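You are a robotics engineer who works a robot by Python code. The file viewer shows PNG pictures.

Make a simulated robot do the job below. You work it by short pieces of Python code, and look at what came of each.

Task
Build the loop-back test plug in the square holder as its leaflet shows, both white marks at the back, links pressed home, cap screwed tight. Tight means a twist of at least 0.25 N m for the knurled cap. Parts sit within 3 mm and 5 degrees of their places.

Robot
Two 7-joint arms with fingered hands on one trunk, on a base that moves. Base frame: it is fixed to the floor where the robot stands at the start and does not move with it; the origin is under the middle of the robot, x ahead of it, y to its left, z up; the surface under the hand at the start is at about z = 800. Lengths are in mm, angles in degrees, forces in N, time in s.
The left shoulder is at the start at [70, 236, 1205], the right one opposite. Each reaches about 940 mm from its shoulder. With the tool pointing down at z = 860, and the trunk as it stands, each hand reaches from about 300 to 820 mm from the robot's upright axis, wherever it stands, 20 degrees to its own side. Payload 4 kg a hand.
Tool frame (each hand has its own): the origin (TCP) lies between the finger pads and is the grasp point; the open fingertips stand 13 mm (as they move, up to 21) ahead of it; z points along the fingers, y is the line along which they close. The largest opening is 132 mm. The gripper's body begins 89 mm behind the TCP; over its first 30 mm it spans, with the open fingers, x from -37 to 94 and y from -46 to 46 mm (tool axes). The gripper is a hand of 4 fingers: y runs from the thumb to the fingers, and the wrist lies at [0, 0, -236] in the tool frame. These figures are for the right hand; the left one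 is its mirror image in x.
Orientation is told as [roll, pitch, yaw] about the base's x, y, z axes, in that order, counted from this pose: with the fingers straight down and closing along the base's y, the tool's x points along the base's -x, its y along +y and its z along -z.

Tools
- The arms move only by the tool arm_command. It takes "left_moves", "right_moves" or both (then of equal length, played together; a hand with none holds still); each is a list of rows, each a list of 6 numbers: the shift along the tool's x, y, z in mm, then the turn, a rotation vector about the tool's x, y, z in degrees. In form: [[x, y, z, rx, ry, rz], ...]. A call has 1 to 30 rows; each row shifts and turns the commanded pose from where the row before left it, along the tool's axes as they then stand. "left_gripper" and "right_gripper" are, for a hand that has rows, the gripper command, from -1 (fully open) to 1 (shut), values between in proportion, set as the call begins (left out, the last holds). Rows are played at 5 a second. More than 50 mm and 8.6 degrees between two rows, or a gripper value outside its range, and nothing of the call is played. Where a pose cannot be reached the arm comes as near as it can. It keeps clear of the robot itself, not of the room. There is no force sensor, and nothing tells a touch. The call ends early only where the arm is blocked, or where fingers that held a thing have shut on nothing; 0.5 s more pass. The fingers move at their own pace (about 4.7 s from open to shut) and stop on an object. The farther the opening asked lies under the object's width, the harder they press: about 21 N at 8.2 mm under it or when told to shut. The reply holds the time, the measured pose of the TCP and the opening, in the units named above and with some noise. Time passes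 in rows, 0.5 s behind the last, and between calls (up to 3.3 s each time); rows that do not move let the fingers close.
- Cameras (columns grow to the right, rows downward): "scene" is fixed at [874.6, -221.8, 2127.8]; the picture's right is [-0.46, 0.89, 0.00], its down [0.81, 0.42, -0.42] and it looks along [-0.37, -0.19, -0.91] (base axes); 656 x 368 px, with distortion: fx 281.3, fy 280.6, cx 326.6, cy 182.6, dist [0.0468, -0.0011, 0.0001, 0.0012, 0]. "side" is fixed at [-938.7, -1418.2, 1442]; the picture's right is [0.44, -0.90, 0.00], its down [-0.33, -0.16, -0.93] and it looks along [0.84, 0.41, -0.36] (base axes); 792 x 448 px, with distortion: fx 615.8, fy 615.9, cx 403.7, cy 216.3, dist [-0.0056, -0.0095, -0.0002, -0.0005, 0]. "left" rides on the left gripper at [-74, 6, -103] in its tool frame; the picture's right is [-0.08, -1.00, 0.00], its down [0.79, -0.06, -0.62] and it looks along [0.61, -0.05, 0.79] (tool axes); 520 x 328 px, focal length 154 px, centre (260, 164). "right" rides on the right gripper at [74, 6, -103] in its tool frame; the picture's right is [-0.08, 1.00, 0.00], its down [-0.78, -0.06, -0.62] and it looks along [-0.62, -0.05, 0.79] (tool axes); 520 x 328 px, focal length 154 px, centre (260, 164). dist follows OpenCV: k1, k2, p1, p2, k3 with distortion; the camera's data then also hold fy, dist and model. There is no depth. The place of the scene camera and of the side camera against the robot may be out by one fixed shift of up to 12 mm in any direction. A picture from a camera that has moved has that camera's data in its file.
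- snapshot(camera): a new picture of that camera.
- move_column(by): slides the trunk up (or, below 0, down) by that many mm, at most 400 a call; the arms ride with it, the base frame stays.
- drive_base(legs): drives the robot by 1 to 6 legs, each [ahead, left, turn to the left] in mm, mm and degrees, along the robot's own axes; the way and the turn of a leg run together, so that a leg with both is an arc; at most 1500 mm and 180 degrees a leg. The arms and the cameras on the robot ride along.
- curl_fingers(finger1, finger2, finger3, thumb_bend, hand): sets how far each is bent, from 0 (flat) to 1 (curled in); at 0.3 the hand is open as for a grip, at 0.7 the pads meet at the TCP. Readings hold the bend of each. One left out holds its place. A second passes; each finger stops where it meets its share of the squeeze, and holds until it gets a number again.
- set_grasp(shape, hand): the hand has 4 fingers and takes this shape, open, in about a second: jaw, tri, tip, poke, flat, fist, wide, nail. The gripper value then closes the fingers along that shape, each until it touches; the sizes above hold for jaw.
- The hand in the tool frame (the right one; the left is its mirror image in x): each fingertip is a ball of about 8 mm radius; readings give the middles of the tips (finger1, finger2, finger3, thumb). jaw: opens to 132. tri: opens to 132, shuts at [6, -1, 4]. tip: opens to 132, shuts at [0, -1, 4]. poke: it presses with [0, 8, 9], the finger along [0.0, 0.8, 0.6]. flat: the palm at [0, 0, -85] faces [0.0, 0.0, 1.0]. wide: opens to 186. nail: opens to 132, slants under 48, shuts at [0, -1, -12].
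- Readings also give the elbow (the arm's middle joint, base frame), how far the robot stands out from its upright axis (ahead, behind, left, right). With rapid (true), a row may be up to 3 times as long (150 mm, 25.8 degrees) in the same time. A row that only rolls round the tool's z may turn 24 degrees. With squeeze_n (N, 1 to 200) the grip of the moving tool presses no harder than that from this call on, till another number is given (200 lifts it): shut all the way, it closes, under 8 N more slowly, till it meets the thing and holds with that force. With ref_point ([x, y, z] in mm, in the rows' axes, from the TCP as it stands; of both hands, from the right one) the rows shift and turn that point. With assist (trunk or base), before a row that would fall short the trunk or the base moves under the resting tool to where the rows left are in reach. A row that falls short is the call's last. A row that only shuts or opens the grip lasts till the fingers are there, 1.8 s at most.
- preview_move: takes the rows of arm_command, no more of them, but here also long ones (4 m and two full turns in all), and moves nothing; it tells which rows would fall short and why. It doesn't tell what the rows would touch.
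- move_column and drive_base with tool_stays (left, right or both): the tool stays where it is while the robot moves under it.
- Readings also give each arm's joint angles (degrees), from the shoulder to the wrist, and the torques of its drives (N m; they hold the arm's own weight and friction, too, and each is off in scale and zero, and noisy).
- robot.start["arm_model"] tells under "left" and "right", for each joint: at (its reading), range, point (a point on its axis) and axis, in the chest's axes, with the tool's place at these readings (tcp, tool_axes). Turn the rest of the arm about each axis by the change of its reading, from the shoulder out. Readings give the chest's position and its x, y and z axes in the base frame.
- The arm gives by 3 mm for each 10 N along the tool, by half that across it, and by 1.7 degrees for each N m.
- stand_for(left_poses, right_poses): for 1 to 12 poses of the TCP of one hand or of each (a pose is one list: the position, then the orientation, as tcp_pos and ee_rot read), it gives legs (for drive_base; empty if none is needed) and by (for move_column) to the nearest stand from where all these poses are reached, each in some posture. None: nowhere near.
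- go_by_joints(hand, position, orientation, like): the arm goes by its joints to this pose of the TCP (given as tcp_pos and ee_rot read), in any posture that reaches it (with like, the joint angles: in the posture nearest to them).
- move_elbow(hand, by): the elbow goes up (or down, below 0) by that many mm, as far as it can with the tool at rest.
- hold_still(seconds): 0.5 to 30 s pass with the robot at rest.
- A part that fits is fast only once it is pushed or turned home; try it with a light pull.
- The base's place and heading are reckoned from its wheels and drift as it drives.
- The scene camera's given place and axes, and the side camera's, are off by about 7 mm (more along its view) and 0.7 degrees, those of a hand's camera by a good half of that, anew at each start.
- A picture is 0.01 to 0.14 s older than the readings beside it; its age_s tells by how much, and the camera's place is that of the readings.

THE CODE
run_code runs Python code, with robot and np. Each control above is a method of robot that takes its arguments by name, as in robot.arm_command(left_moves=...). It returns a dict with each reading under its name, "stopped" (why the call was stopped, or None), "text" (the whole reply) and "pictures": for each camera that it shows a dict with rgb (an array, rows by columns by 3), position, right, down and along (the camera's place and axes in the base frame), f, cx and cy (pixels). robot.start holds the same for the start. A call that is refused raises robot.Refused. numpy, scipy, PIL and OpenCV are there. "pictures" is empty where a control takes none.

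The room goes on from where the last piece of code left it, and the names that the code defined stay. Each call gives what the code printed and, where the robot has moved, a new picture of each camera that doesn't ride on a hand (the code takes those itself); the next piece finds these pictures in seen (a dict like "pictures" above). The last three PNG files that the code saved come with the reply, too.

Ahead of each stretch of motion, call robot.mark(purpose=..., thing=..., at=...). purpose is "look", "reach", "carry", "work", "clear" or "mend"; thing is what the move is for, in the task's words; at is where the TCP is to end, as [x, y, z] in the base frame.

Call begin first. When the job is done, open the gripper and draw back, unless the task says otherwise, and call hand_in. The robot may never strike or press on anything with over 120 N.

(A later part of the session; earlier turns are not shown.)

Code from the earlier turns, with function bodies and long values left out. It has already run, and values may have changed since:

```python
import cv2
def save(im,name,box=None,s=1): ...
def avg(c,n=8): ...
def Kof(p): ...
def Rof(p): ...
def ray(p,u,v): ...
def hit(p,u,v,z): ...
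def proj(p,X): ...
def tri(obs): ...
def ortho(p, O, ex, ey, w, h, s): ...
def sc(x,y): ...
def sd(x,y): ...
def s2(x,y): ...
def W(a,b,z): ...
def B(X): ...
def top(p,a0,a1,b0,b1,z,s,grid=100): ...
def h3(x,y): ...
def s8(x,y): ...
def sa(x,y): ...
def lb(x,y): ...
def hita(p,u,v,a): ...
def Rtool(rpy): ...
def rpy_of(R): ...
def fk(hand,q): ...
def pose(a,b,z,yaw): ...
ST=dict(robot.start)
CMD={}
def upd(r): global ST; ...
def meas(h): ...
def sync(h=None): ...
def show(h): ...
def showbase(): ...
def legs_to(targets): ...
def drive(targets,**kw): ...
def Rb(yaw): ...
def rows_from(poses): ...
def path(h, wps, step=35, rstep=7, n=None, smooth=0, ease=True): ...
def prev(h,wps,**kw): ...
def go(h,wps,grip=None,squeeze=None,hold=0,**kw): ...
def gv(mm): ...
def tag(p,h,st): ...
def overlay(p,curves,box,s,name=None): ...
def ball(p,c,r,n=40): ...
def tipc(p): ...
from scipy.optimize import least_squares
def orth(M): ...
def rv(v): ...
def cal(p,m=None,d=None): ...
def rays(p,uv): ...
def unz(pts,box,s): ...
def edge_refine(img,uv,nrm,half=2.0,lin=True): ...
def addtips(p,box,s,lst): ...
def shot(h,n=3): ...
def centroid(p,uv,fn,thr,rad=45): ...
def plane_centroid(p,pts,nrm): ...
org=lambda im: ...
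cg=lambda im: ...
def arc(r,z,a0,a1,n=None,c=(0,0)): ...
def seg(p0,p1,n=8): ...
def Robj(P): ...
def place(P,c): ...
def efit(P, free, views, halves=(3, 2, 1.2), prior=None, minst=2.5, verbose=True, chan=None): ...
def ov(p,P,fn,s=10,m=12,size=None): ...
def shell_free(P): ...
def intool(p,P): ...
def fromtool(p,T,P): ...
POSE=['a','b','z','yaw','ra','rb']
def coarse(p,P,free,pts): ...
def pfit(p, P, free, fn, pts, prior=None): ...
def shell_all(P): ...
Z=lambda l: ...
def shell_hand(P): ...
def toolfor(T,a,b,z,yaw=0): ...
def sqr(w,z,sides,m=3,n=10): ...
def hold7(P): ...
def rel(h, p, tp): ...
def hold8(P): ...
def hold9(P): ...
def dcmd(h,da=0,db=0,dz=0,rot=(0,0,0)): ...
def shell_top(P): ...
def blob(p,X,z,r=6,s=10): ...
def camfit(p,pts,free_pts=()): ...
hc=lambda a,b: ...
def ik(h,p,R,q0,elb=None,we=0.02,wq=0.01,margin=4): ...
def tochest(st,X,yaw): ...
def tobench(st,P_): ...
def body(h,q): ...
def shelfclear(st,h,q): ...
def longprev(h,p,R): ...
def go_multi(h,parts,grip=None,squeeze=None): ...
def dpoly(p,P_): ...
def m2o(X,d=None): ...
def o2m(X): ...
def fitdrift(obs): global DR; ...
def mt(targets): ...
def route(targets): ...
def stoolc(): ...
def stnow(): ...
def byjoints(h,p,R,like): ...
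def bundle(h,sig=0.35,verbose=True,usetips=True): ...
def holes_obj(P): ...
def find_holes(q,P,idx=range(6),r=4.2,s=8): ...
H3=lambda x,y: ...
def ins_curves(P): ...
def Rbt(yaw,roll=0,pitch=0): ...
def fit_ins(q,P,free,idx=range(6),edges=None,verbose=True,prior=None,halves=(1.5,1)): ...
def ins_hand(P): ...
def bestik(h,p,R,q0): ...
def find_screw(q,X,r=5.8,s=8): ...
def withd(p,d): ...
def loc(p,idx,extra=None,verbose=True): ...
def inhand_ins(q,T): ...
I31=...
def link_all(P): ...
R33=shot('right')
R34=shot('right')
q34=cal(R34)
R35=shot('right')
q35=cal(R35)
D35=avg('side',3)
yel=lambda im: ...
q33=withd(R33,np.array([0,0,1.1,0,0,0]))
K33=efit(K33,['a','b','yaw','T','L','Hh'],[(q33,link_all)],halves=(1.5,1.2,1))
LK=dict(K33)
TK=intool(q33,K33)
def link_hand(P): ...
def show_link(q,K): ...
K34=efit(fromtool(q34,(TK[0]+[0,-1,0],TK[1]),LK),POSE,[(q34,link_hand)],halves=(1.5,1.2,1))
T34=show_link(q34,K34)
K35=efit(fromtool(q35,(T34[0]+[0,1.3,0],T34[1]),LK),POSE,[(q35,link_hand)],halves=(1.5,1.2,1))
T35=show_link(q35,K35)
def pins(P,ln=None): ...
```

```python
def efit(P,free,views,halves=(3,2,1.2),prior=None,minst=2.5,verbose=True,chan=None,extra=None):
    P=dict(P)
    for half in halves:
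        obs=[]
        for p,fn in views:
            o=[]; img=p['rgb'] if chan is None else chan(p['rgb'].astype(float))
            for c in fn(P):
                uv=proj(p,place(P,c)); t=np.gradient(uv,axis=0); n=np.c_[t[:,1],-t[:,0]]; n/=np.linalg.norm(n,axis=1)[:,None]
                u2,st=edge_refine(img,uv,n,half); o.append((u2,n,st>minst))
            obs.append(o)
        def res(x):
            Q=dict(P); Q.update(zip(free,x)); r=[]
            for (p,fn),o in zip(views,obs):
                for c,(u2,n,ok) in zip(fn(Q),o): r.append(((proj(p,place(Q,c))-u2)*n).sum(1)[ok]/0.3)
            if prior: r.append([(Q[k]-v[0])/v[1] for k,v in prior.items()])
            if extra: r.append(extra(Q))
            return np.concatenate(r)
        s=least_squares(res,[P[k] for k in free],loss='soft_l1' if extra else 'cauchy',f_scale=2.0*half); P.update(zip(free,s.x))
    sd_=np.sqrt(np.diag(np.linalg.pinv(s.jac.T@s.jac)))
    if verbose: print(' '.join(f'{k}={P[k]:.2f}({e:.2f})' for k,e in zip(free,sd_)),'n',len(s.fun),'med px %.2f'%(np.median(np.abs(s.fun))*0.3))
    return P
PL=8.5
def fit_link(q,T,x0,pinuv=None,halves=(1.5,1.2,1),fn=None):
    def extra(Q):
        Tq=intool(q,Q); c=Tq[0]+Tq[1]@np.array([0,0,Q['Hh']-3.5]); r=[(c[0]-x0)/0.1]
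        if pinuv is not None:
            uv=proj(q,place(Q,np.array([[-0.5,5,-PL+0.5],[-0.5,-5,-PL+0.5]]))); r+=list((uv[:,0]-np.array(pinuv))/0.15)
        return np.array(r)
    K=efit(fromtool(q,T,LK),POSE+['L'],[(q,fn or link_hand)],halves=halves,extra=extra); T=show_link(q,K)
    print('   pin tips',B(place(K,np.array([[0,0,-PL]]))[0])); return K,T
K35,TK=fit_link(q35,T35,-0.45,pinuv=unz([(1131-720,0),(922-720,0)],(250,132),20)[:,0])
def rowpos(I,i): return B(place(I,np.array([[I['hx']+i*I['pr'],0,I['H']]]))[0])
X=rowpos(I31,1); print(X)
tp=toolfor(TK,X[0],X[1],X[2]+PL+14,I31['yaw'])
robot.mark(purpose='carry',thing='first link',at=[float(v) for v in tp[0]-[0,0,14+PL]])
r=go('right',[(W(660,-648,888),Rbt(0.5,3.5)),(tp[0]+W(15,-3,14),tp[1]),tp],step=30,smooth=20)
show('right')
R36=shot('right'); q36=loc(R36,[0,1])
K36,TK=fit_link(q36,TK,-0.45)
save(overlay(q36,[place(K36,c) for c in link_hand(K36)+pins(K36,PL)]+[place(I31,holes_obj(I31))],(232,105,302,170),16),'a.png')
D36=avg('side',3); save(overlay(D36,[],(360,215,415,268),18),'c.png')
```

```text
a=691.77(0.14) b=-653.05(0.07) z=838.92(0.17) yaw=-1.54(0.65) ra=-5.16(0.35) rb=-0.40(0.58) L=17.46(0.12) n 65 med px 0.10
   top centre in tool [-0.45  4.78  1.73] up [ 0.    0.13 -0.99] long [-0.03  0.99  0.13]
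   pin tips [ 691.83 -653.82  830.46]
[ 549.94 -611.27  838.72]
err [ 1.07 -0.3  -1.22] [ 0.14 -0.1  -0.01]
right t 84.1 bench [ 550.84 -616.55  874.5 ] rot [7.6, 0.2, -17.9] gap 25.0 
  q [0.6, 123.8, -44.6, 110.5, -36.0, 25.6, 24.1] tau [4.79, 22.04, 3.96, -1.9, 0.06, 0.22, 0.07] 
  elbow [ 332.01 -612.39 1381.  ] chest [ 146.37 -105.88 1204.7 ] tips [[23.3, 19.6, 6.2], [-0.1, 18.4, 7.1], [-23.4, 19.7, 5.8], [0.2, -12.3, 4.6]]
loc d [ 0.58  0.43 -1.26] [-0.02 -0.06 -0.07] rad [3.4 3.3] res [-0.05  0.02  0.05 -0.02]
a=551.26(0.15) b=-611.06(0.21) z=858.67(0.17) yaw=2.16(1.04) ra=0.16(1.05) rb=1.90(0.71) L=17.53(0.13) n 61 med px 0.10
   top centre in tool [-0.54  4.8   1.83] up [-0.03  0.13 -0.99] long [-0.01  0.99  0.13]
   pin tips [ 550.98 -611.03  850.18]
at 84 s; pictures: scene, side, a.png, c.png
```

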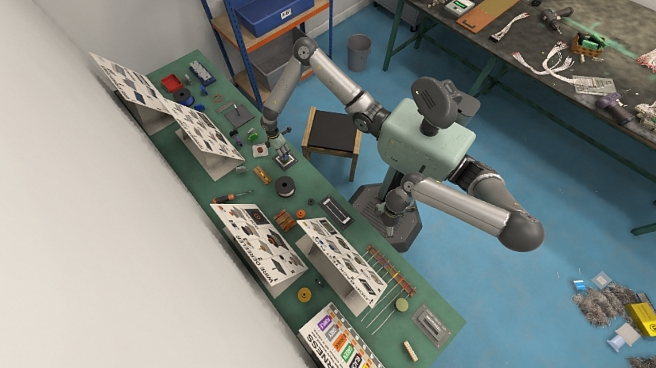

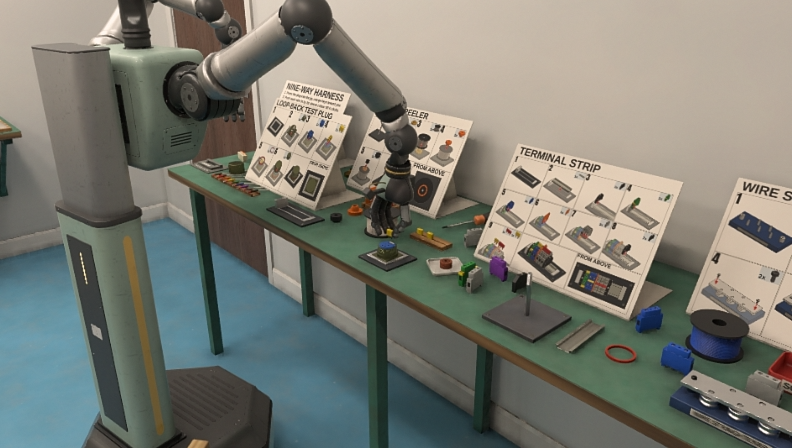

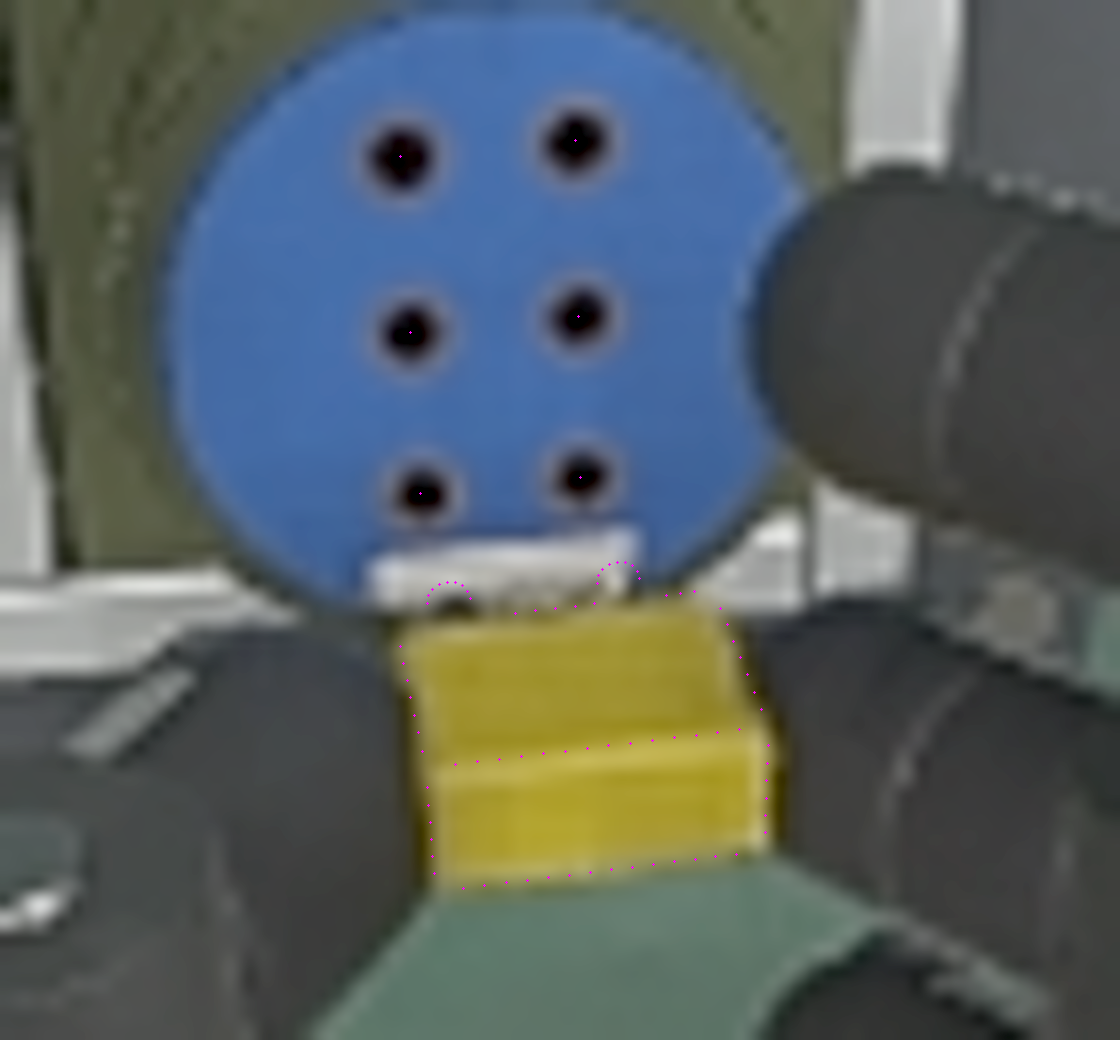

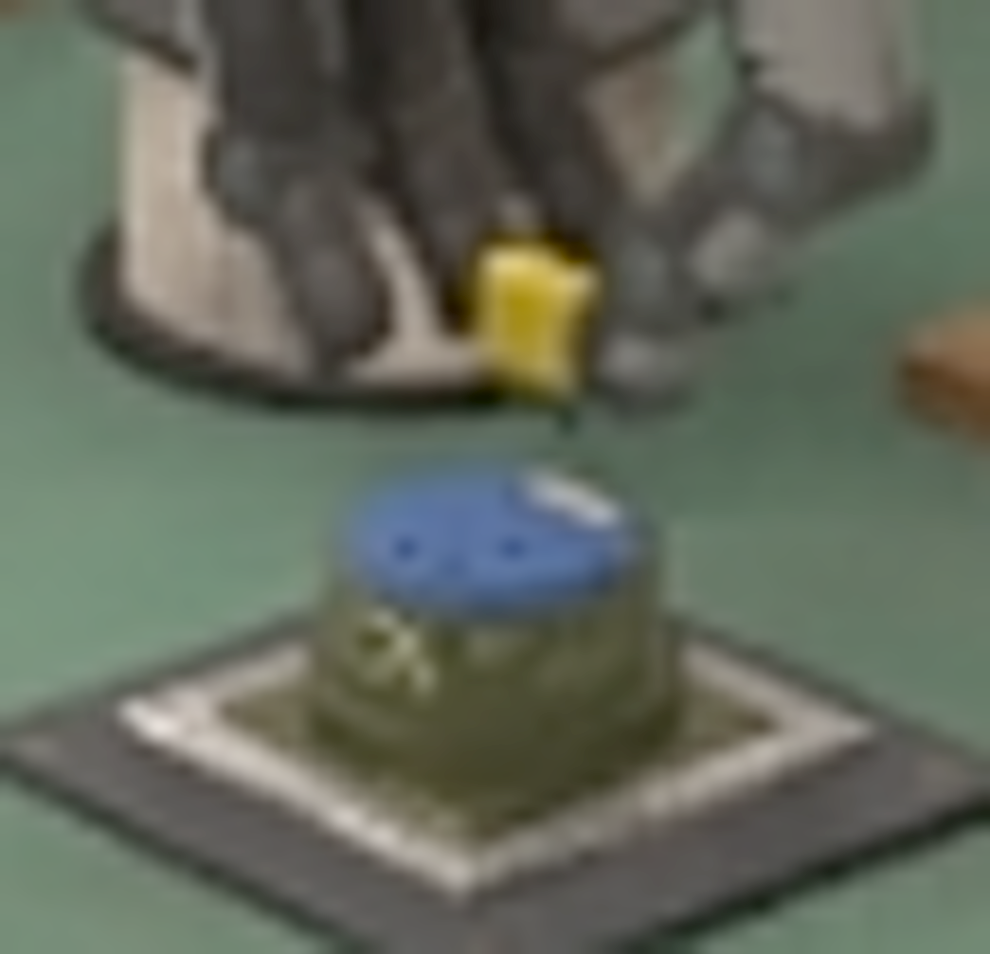

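```python
TK35=intool(q35,K35)
def pintip(q,T): return B(q['tcp']+q['Rt']@(T[0]+T[1]@np.array([0,0,-PL])))
print(pintip(q36,TK35),pintip(q36,TK))
X=rowpos(I31,1); c=(pintip(q36,TK35)*2+pintip(q36,TK))/3
r=go('right',[dcmd('right',X[0]-c[0],X[1]-c[1],X[2]+2.2-c[2])],n=2)
show('right')
R37=shot('right'); q37=loc(R37,[0,1])
K37,TK=fit_link(q37,TK35,-0.45); print(pintip(q37,TK35),X)
save(overlay(q37,[place(K37,c) for c in link_hand(K37)+pins(K37,PL)]+[place(I31,holes_obj(I31))],(244,115,294,165),22),'a.png')
D37=avg('side',3); save(overlay(D37,[],(360,215,415,268),18),'c.png')
```

```text
[ 551.64 -611.06  850.26] [ 550.98 -611.03  850.18]
err [ 1.58  0.51 -1.8 ] [ 0.14 -0.1  -0.01]
right t 84.9 bench [ 549.86 -615.96  864.6 ] rot [7.6, 0.2, -17.9] gap 25.0 
  q [0.1, 122.8, -44.8, 110.2, -35.7, 24.7, 23.8] tau [4.81, 22.74, 3.91, -1.67, 0.18, 0.07, 0.1] 
  elbow [ 336.23 -616.13 1373.4 ] chest [ 146.35 -105.56 1204.7 ] tips [[23.3, 19.6, 6.2], [-0.1, 18.4, 7.1], [-23.4, 19.7, 5.8], [0.2, -12.3, 4.6]]
loc d [ 0.29 -0.42 -0.06] [-0.01 -0.01 -0.08] rad [3.4 3.3] res [-0.01  0.03 -0.   -0.02]
a=550.12(0.13) b=-611.46(0.20) z=850.00(0.17) yaw=1.45(0.98) ra=-0.41(0.98) rb=1.18(0.57) L=17.58(0.13) n 63 med px 0.10
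   top centre in tool [-0.51  4.8   1.8 ] up [-0.02  0.14 -0.99] long [-0.03  0.99  0.14]
   pin tips [ 549.94 -611.52  841.5 ]
[ 550.35 -611.32  841.56] [ 549.94 -611.27  838.72]
at 85 s; pictures: scene, side, a.png, c.png
```

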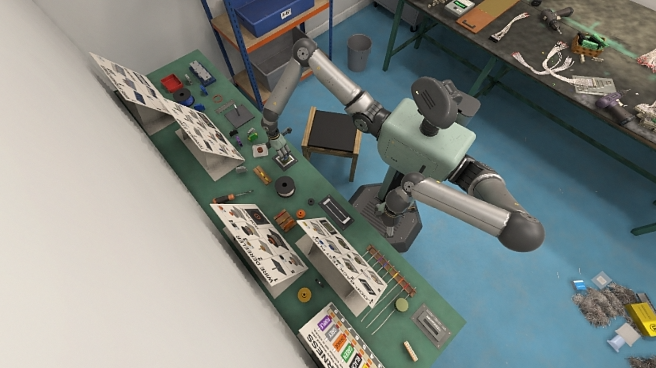

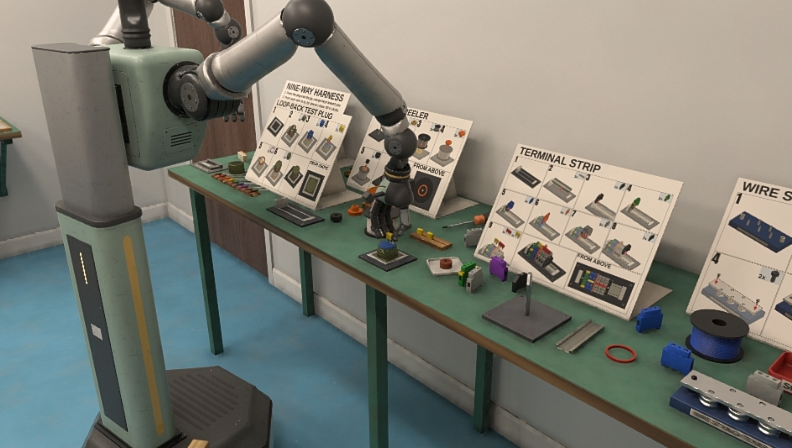

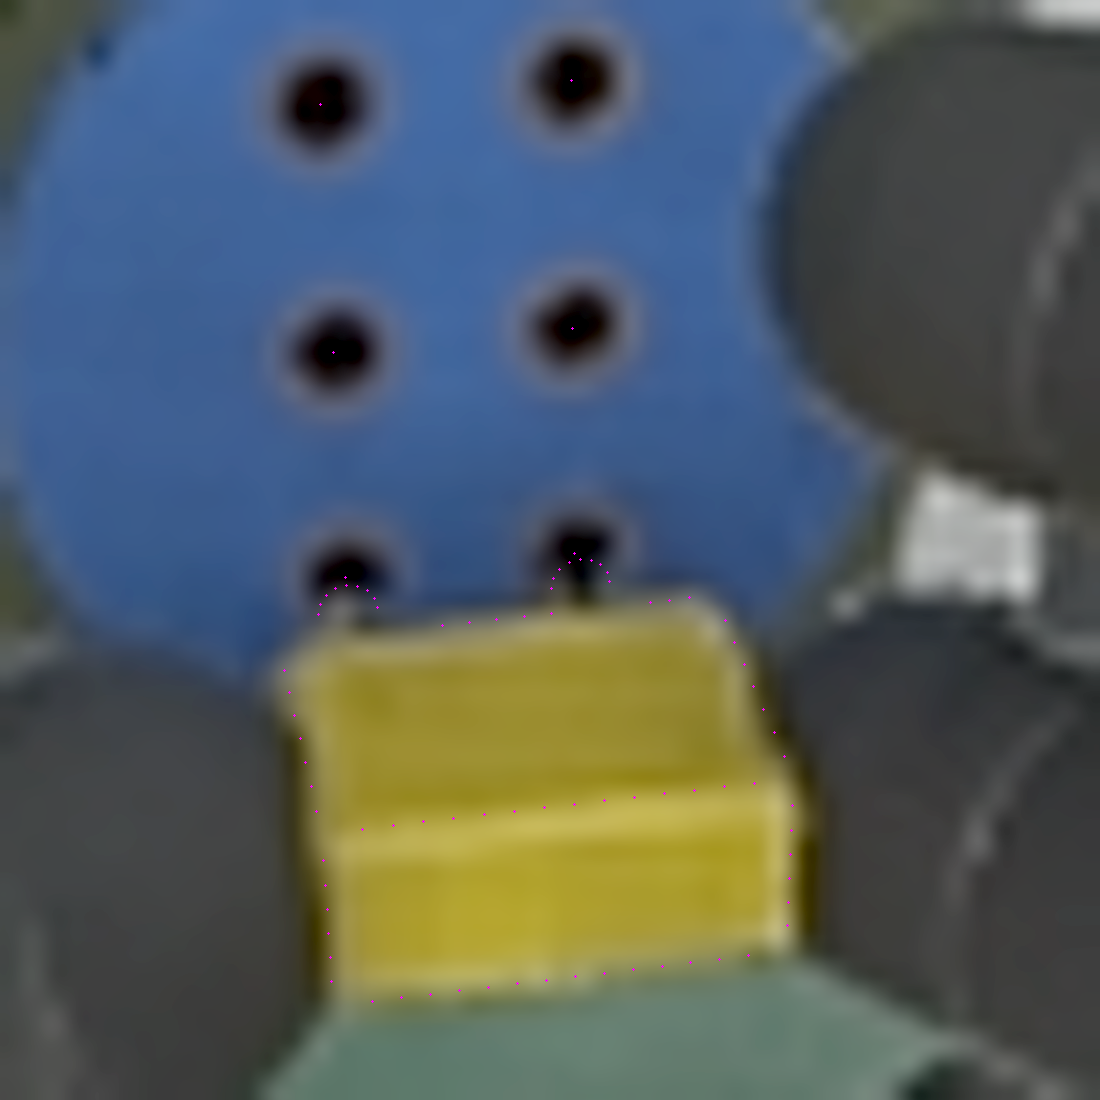

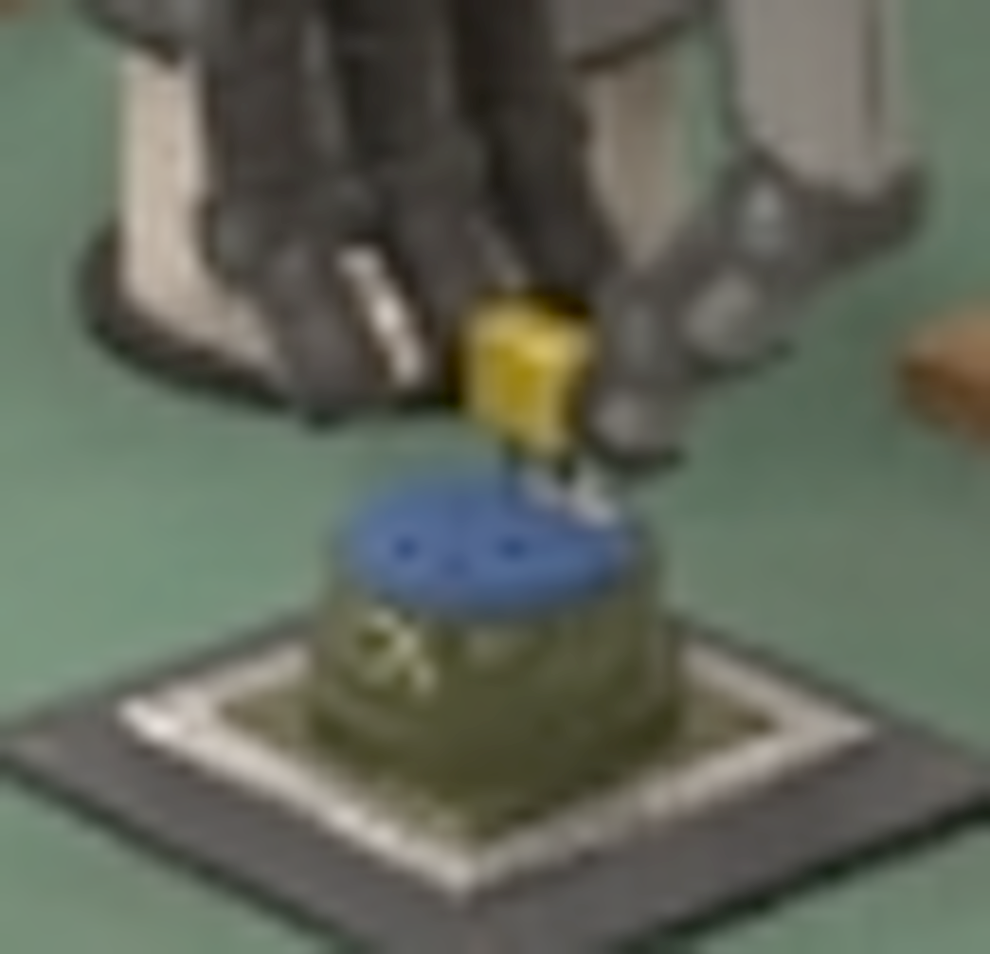

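```python
def look_link(T,x0,name='a.png',fit=True):
    p=shot('right'); q=loc(p,[0,1],verbose=False); print('tcp(vision)',B(q['tcp']),'cmd',B(CMD['right'][0]),'tau',ST['right_joint torques'],'tips',ST['right_fingertips'][1],ST['right_fingertips'][3])
    K,T2=fit_link(q,T,x0)
    save(overlay(q,[place(K,c) for c in link_hand(K)]+[place(I31,holes_obj(I31))],(238,112,300,172),18),name)
    return q,K,T2
r=go('right',[dcmd('right',-0.2,0.1,-6)],n=3)
q38,K38,TK=look_link(TK,-0.45)
D38=avg('side',3); save(overlay(D38,[],(360,215,415,268),18),'c.png')
```

```text
err [ 1.61  1.41 -0.5 ] [ 0.14 -0.1  -0.01]
tcp(vision) [ 549.42 -615.34  859.66] cmd [ 548.08 -616.37  860.4 ] tau [4.15, 20.81, 3.37, -1.34, -0.03, 0.2, -0.02] tips [-0.1, 18.4, 7.1] [0.2, -12.3, 4.6]
a=549.28(0.13) b=-610.30(0.20) z=845.97(0.16) yaw=1.77(0.98) ra=-0.98(1.00) rb=1.76(0.57) L=17.28(0.13) n 63 med px 0.09
   top centre in tool [-0.56  5.16  0.98] up [-0.03  0.15 -0.99] long [-0.02  0.99  0.15]
   pin tips [ 549.02 -610.45  837.48]
at 86 s; pictures: scene, side, a.png, c.png
```

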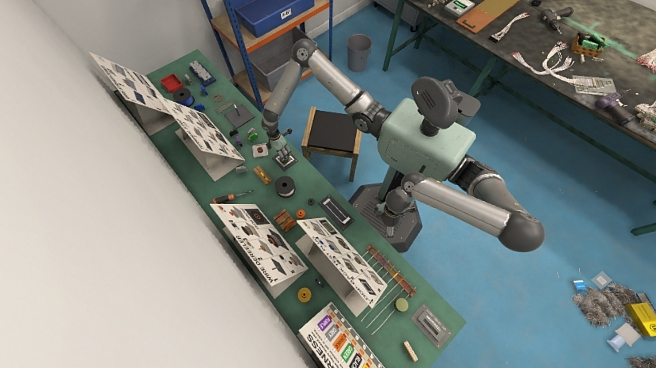

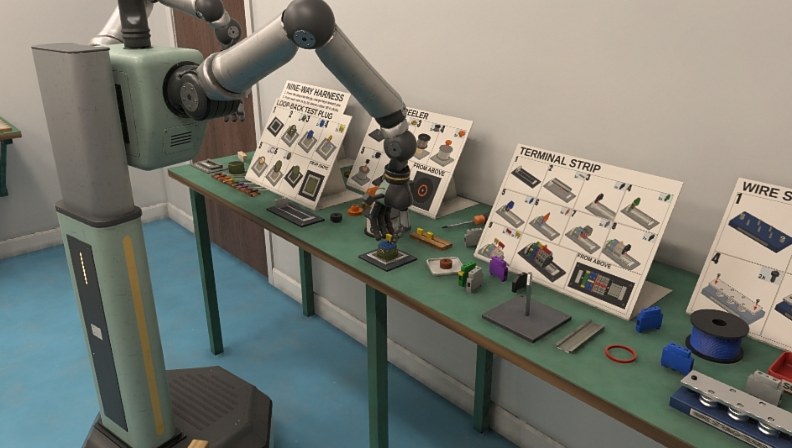

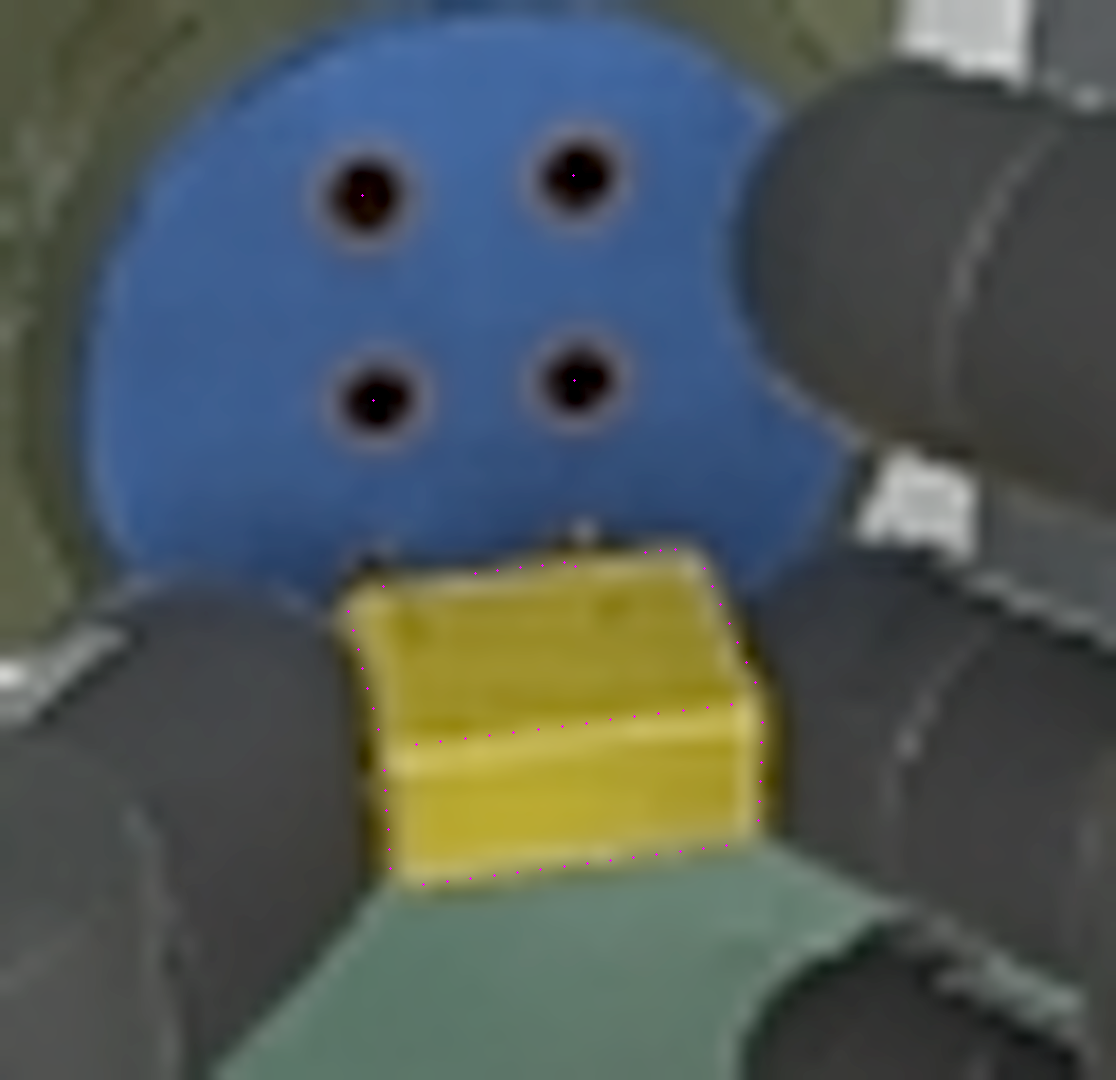

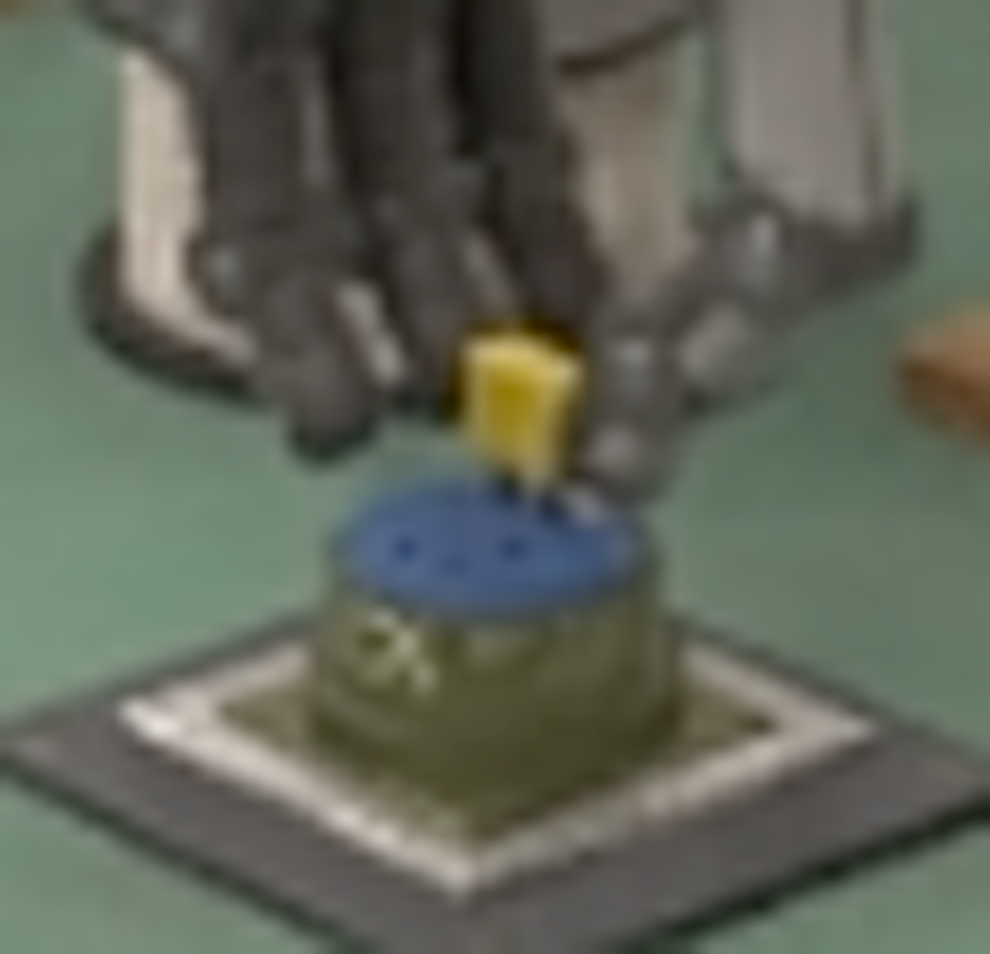

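```python
r=go('right',[dcmd('right',0.8,-0.8,0.3)],n=1,hold=1)
q39,K39,TK=look_link(TK,-0.45)
```

```text
err [ 0.6  -0.33  0.1 ] [ 0.23 -0.13 -0.01]
tcp(vision) [ 549.84 -616.96  859.97] cmd [ 548.88 -617.17  860.7 ] tau [4.33, 21.77, 3.4, -1.81, 0.03, 0.15, 0.01] tips [-0.1, 18.4, 7.1] [0.2, -12.3, 4.6]
a=549.61(0.13) b=-611.81(0.20) z=846.07(0.16) yaw=1.95(0.99) ra=-1.00(1.01) rb=2.17(0.58) L=17.45(0.13) n 63 med px 0.10
   top centre in tool [-0.56  5.24  1.22] up [-0.03  0.15 -0.99] long [-0.02  0.99  0.15]
   pin tips [ 549.29 -611.96  837.58]
at 86 s; pictures: scene, side, a.png
```

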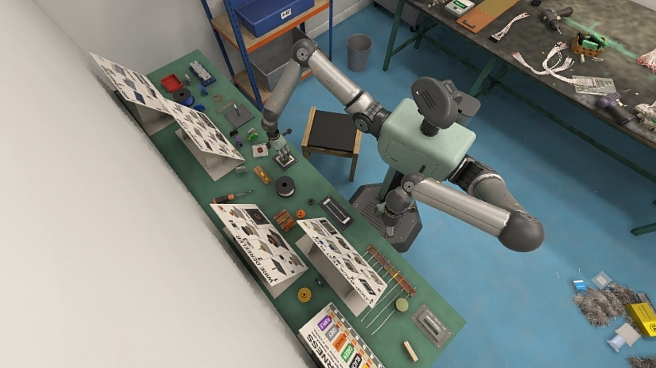

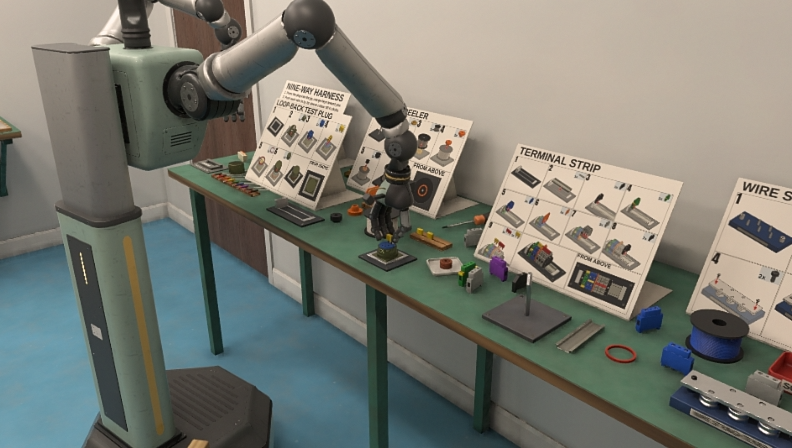

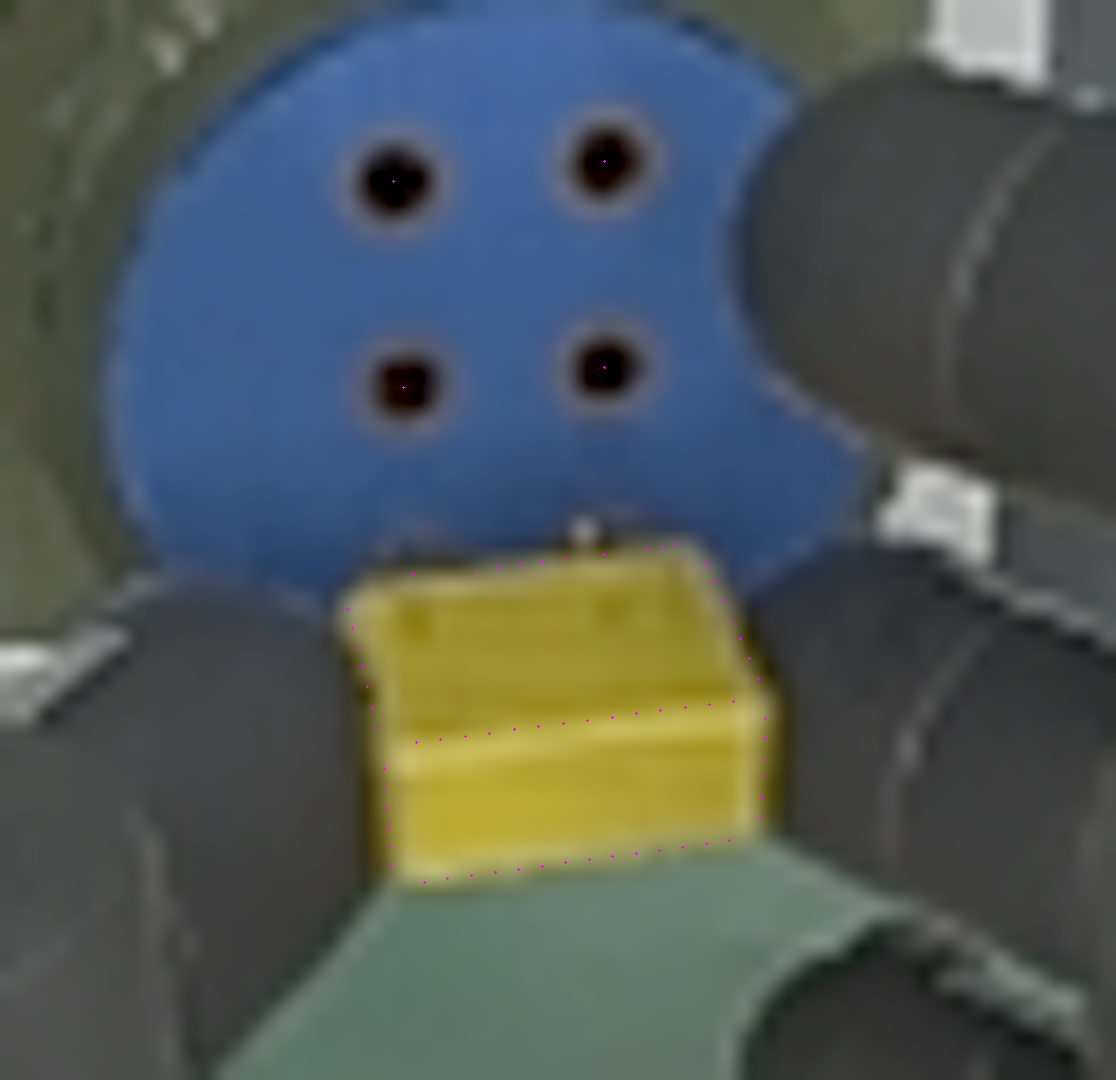

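```python
def rows_cmd(h,wps,grip=None,squeeze=None): return go_multi(h,[([w],dict(n=1)) for w in wps],grip=grip,squeeze=squeeze)
r=rows_cmd('right',[dcmd('right',0.6,0.6,0),dcmd('right',1.2,0.9,-0.3),dcmd('right',1.3,0.3,-0.6),dcmd('right',0.7,0.5,-1.0)])
q40,K40,TK=look_link(TK,-0.45)
```

```text
err [-0.43  0.33 -0.9 ] [ 0.23 -0.13 -0.01]
tcp(vision) [ 550.78 -616.45  858.31] cmd [ 549.58 -616.67  859.7 ] tau [4.83, 22.74, 3.78, -1.38, 0.14, 0.1, 0.1] tips [-0.1, 18.4, 7.1] [0.2, -12.3, 4.6]
a=550.76(0.13) b=-611.15(0.21) z=844.05(0.16) yaw=2.90(1.00) ra=-0.59(1.05) rb=0.94(0.58) L=17.41(0.13) n 63 med px 0.10
   top centre in tool [-0.49  5.25  1.58] up [-0.01  0.14 -0.99] long [-0.    0.99  0.14]
   pin tips [ 550.62 -611.24  835.55]
at 87 s; pictures: scene, side, a.png
```

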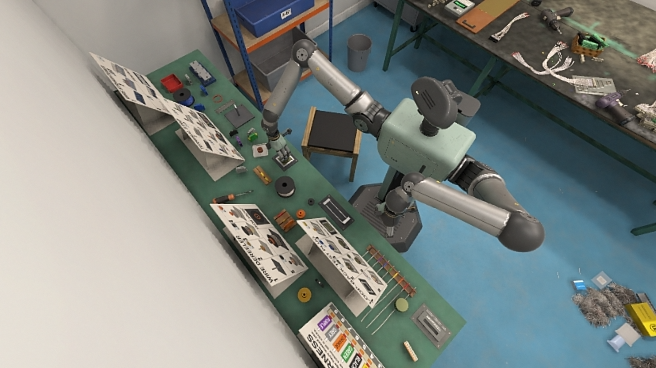

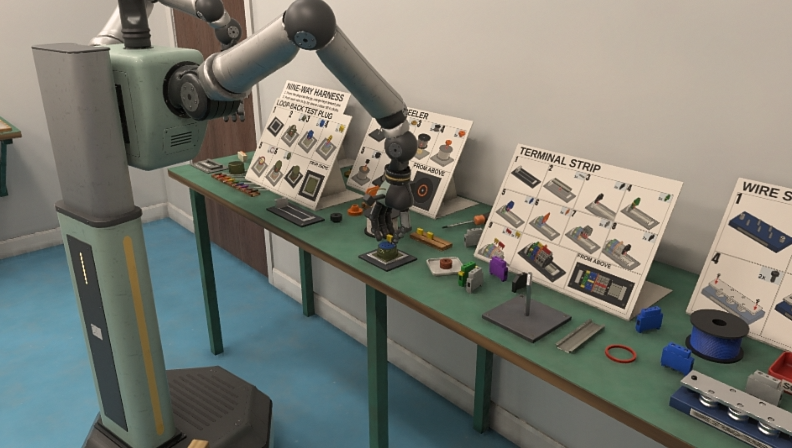

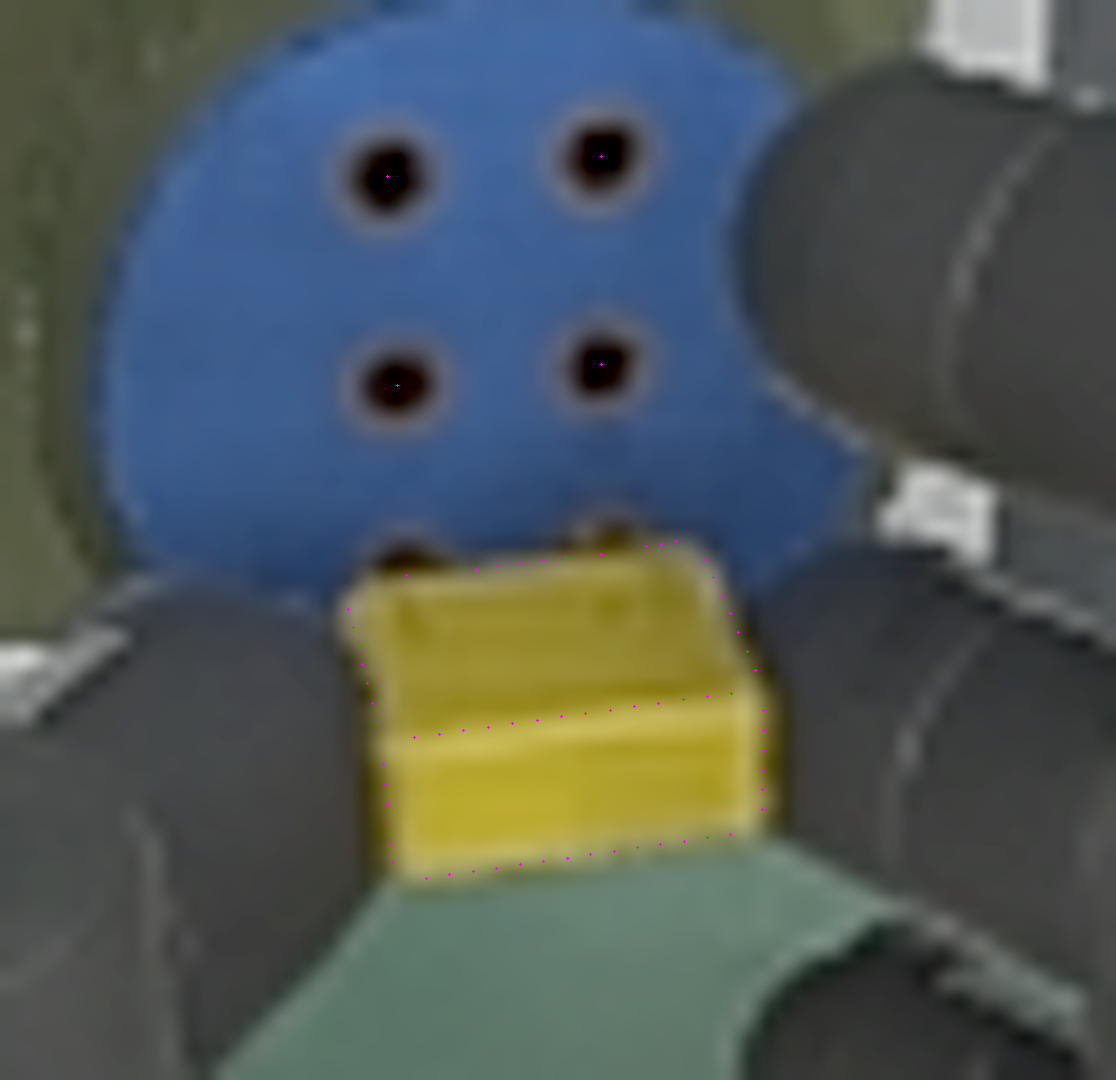

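```python
import inspect
show('right')
print(ST.keys())
```

```text
right t 87.2 bench [ 549.15 -616.34  858.8 ] rot [7.7, 0.2, -17.9] gap 24.7 
  q [-0.5, 121.9, -44.5, 109.7, -35.7, 24.1, 23.6] tau [4.83, 22.74, 3.78, -1.38, 0.14, 0.1, 0.1] 
  elbow [ 337.16 -620.49 1365.9 ] chest [ 146.98 -104.68 1203.5 ] tips [[23.3, 19.6, 6.2], [-0.1, 18.4, 7.1], [-23.4, 19.7, 5.8], [0.2, -12.3, 4.6]]
dict_keys(['stopped', 'text', 'time', 'left_tcp_pos', 'left_ee_rot', 'left_finger_gap', 'left_shape', 'left_bend', 'left_fingertips', 'left_joint angles', 'left_joint torques', 'left_elbow', 'right_tcp_pos', 'right_ee_rot', 'right_finger_gap', 'right_shape', 'right_bend', 'right_fingertips', 'right_joint angles', 'right_joint torques', 'right_elbow', "right joints allow a turn about the tool's z of", 'trunk travel left (down, up)', 'robot x, y, heading', 'stands out', 'chest position', 'chest axes', 'pictures'])
at 87 s; pictures: none, as the robot has not moved
```

```python
q,K,T2=look_link(TK,-0.45)
overlay(avg('side',3),[],(360,215,415,268),18,'b.png')
save(cv2.resize(q['rgb'],None,fx=2.5,fy=2.5,interpolation=cv2.INTER_CUBIC),'c.png')
for t in ST['right_fingertips']: print(B(q['tcp']+q['Rt']@np.array(t)))
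```

```text
tcp(vision) [ 550.78 -616.45  858.31] cmd [ 549.58 -616.67  859.7 ] tau [4.83, 22.74, 3.78, -1.38, 0.14, 0.1, 0.1] tips [-0.1, 18.4, 7.1] [0.2, -12.3, 4.6]
a=550.75(0.13) b=-611.18(0.21) z=844.04(0.16) yaw=2.78(1.00) ra=-0.74(1.04) rb=1.01(0.58) L=17.39(0.13) n 63 med px 0.10
   top centre in tool [-0.5   5.26  1.6 ] up [-0.02  0.15 -0.99] long [-0.    0.99  0.15]
   pin tips [ 550.6  -611.29  835.54]
[ 526.43 -597.45  854.85]
[ 549.85 -597.29  853.74]
[ 573.07 -594.94  855.14]
[ 551.17 -628.02  852.11]
at 87 s; pictures: a.png, b.png, c.png
```

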